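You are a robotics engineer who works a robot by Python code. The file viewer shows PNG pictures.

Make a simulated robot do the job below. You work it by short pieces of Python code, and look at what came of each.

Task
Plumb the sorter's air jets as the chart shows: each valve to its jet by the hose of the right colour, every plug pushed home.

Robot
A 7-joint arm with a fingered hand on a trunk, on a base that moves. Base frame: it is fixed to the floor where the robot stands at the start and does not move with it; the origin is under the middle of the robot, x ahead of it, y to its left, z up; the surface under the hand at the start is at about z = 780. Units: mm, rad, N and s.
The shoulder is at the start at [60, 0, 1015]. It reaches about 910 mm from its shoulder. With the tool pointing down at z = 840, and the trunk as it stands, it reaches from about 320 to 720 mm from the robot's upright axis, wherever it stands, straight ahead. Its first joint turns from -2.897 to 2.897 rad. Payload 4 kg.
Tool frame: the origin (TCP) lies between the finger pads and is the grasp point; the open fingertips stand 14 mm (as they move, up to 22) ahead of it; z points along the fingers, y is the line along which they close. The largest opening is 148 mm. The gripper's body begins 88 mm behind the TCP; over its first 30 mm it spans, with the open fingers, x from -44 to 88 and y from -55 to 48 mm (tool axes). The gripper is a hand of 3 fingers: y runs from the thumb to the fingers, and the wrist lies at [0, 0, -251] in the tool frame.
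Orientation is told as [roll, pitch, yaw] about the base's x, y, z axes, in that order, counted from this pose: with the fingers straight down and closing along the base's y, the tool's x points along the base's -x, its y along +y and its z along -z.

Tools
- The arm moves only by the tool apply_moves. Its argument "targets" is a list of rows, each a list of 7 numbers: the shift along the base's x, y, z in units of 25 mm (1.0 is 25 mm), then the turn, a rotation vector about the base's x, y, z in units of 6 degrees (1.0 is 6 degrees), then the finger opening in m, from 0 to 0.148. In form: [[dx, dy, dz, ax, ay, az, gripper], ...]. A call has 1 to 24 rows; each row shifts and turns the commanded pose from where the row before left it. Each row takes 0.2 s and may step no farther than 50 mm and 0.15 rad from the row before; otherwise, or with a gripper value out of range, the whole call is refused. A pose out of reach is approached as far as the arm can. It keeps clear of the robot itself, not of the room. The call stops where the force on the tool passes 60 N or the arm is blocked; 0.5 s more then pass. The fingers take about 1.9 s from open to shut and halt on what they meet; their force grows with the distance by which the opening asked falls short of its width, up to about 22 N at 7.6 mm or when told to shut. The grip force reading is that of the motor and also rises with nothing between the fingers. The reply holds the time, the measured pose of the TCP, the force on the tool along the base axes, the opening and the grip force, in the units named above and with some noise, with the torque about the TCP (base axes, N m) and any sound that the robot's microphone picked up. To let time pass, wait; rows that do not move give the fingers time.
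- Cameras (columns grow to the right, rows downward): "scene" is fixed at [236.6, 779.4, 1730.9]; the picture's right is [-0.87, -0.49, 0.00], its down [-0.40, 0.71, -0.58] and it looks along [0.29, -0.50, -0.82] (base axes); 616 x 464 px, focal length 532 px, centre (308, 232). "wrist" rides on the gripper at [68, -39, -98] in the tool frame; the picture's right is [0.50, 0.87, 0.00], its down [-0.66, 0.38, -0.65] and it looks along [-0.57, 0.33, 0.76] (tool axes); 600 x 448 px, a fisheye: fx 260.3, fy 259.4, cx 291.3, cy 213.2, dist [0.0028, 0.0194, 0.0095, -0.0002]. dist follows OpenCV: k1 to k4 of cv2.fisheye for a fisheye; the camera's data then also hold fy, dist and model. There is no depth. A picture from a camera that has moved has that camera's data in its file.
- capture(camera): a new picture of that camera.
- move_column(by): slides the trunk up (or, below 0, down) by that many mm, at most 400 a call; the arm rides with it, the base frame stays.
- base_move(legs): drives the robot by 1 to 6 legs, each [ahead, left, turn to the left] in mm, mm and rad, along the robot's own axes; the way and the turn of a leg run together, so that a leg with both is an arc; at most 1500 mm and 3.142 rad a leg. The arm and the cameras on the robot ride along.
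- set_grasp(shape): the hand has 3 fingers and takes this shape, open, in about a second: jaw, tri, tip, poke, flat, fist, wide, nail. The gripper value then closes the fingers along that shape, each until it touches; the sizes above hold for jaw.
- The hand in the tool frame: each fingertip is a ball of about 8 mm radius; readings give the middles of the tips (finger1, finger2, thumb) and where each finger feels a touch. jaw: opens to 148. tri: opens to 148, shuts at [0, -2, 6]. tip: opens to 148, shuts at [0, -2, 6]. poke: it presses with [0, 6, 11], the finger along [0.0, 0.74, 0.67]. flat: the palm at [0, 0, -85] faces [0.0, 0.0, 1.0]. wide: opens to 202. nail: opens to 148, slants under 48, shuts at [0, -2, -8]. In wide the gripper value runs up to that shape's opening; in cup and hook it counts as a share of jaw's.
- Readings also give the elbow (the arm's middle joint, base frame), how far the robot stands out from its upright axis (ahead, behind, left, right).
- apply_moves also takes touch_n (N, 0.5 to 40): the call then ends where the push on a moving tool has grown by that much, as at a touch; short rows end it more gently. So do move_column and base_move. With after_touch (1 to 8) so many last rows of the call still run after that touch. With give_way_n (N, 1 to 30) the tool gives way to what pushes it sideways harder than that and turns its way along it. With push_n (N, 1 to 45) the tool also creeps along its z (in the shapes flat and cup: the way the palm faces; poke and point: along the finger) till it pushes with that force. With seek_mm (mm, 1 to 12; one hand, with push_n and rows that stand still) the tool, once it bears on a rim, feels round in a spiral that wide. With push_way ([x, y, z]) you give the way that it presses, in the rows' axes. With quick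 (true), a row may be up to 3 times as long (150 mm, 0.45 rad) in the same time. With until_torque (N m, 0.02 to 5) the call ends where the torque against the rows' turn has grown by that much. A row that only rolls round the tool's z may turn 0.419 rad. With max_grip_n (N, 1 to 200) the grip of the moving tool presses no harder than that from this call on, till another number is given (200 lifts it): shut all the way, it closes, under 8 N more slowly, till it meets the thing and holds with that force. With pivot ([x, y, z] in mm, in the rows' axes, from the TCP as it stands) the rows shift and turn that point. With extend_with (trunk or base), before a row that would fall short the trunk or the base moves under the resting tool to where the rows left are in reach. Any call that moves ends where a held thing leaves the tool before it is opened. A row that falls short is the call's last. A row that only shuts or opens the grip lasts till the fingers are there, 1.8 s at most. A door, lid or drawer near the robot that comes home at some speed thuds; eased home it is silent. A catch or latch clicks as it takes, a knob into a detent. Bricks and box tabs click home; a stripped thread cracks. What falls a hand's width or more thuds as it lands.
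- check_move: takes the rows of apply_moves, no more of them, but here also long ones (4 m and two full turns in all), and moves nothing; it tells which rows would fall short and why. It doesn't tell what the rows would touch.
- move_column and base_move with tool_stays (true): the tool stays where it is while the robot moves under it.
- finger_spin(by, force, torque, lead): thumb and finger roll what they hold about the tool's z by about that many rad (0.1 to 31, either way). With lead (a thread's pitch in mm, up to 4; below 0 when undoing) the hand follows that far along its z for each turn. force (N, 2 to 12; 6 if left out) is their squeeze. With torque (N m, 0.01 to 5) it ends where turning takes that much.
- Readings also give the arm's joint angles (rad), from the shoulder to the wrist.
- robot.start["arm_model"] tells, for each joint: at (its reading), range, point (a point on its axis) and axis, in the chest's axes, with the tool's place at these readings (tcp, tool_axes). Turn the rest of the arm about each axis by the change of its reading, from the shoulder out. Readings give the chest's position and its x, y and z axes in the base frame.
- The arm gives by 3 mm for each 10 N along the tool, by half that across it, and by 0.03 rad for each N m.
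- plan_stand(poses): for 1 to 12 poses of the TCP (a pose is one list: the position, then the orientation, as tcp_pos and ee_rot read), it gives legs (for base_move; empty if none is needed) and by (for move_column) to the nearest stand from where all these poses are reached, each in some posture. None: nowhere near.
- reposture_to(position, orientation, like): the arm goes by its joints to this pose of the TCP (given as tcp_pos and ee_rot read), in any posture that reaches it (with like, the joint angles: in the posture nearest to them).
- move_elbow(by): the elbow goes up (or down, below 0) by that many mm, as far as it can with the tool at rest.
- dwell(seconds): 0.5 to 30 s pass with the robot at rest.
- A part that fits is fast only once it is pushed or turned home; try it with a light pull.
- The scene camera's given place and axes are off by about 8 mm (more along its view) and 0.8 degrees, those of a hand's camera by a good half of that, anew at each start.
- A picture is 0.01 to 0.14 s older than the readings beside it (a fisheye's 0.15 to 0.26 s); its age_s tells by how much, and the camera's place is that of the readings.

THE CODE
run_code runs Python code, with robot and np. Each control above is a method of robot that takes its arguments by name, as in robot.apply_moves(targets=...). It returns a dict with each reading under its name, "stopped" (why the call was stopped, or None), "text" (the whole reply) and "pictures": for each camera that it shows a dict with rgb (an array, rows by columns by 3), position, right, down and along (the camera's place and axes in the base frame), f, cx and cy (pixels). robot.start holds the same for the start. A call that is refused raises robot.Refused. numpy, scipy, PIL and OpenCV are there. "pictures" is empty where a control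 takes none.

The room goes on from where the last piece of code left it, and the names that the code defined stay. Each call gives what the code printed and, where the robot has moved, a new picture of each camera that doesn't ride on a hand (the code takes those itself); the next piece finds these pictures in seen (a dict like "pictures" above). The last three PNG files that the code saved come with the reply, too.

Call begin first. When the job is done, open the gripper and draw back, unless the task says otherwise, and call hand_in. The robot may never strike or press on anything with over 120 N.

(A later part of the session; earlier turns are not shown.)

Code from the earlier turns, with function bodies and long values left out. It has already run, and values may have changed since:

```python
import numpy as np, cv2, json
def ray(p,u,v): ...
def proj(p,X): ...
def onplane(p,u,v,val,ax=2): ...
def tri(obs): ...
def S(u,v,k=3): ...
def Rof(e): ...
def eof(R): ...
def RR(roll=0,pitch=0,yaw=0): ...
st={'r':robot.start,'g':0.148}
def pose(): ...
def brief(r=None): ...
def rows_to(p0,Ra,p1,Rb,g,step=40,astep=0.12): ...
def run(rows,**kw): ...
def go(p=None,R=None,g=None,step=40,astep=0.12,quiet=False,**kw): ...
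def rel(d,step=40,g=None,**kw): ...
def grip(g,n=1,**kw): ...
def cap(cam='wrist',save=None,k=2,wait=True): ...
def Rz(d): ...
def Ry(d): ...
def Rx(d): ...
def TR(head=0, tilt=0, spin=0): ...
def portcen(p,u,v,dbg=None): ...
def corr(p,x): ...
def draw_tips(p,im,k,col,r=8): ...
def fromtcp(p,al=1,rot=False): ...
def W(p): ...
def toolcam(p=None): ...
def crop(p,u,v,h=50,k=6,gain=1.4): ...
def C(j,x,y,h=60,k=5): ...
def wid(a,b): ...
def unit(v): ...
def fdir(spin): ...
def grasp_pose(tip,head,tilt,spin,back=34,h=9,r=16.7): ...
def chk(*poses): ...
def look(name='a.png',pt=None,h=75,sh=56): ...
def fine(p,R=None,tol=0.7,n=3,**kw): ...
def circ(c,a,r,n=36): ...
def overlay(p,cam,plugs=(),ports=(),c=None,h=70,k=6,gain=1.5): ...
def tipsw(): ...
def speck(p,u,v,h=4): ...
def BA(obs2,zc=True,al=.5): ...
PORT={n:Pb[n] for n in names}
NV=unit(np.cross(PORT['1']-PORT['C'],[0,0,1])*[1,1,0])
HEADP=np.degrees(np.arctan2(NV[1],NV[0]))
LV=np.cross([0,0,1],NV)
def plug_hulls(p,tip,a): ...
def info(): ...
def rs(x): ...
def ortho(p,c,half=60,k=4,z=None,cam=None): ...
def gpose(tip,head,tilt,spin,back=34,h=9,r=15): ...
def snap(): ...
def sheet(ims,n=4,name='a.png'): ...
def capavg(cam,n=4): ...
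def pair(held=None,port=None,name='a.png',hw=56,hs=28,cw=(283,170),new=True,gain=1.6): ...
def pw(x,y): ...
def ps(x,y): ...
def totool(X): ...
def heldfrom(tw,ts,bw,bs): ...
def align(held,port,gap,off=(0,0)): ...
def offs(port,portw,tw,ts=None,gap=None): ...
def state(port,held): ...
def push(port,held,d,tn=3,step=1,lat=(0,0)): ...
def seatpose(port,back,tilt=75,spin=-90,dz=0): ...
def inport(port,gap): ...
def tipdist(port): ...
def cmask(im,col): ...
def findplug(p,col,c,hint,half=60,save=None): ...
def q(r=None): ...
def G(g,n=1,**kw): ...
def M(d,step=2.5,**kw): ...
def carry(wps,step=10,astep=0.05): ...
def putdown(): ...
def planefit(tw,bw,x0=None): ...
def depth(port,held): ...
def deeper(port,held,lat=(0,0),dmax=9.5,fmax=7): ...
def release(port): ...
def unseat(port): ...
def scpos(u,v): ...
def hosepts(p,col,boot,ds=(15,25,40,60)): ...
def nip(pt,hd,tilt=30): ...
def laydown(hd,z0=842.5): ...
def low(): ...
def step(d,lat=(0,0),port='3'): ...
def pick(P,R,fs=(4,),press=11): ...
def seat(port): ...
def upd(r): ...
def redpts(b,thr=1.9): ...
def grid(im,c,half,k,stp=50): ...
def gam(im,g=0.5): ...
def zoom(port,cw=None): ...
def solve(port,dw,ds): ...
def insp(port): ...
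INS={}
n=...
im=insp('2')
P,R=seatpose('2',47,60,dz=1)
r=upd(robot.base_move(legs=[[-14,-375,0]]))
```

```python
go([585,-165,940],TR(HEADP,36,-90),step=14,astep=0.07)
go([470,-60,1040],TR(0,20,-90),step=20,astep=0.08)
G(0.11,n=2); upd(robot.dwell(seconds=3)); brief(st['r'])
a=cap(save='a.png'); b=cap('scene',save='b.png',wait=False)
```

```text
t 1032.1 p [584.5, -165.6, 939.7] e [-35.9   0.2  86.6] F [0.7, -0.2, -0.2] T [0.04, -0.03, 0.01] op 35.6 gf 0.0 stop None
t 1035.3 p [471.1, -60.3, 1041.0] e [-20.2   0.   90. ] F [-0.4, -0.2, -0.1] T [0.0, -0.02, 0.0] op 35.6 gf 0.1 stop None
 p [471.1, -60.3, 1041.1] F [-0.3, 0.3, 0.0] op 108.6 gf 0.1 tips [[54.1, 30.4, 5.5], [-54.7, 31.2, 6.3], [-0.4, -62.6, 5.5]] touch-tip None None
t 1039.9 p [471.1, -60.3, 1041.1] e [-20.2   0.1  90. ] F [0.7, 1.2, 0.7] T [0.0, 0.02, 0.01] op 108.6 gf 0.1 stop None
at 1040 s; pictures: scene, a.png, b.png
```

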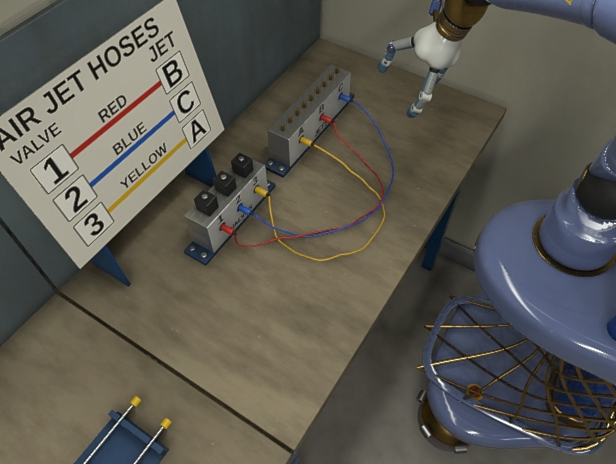

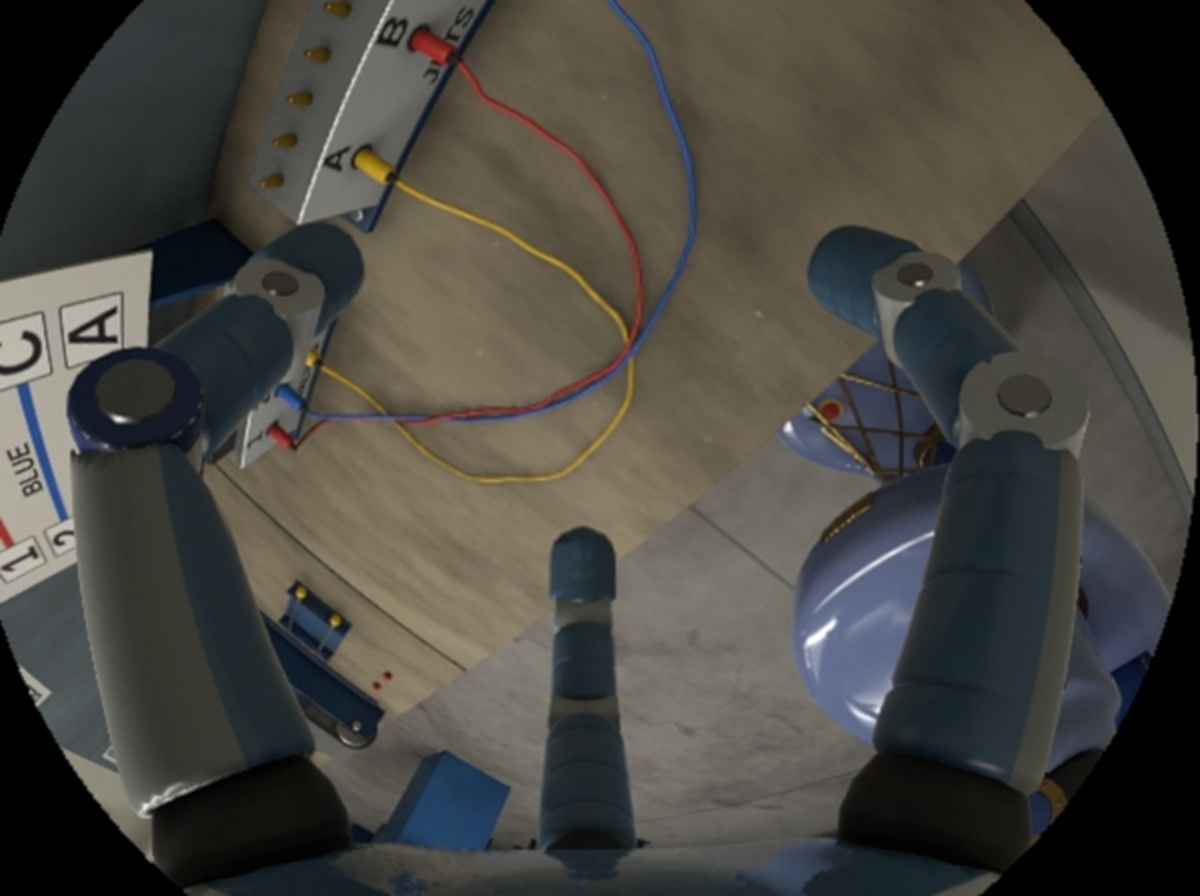

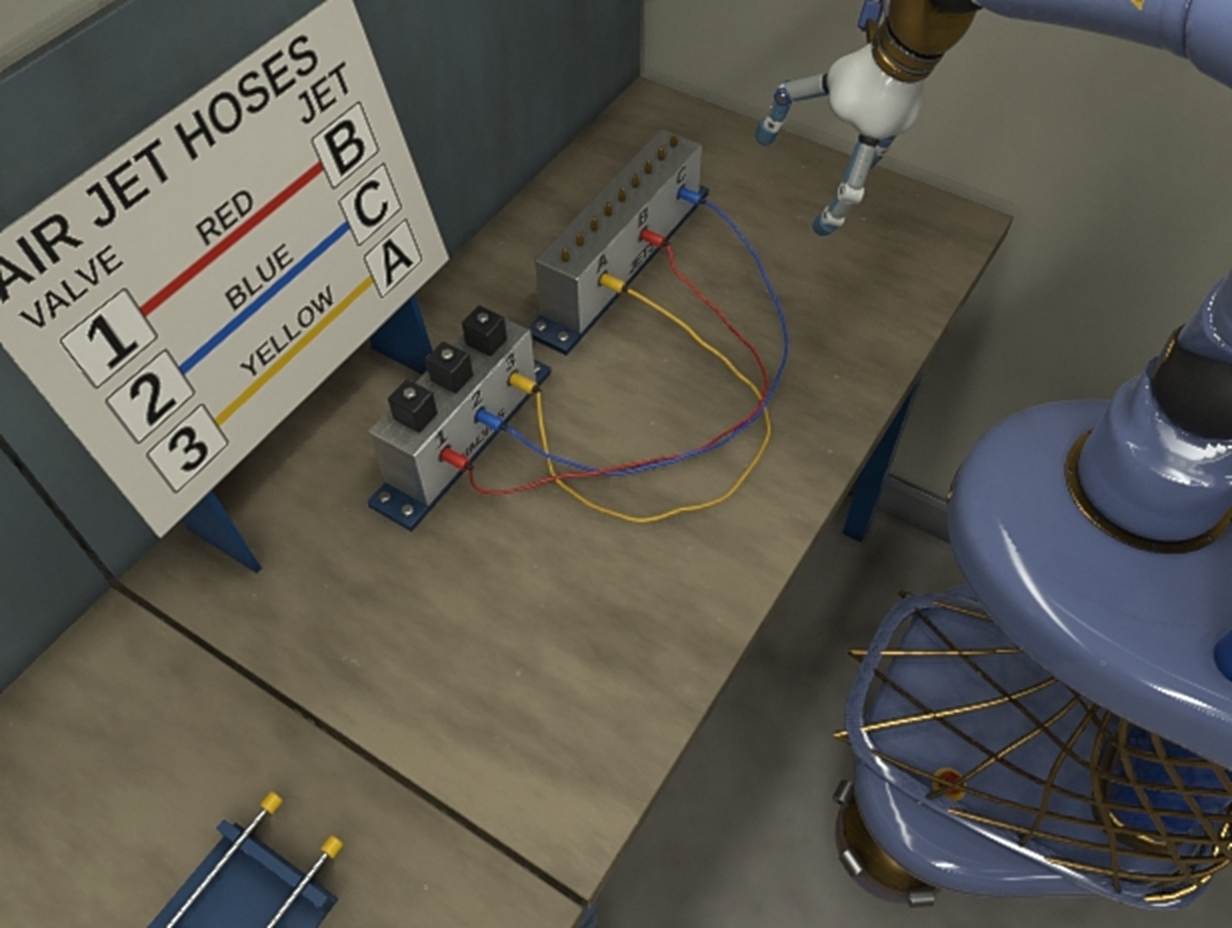

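Request:
hand_in()

```text
Handed in.
```

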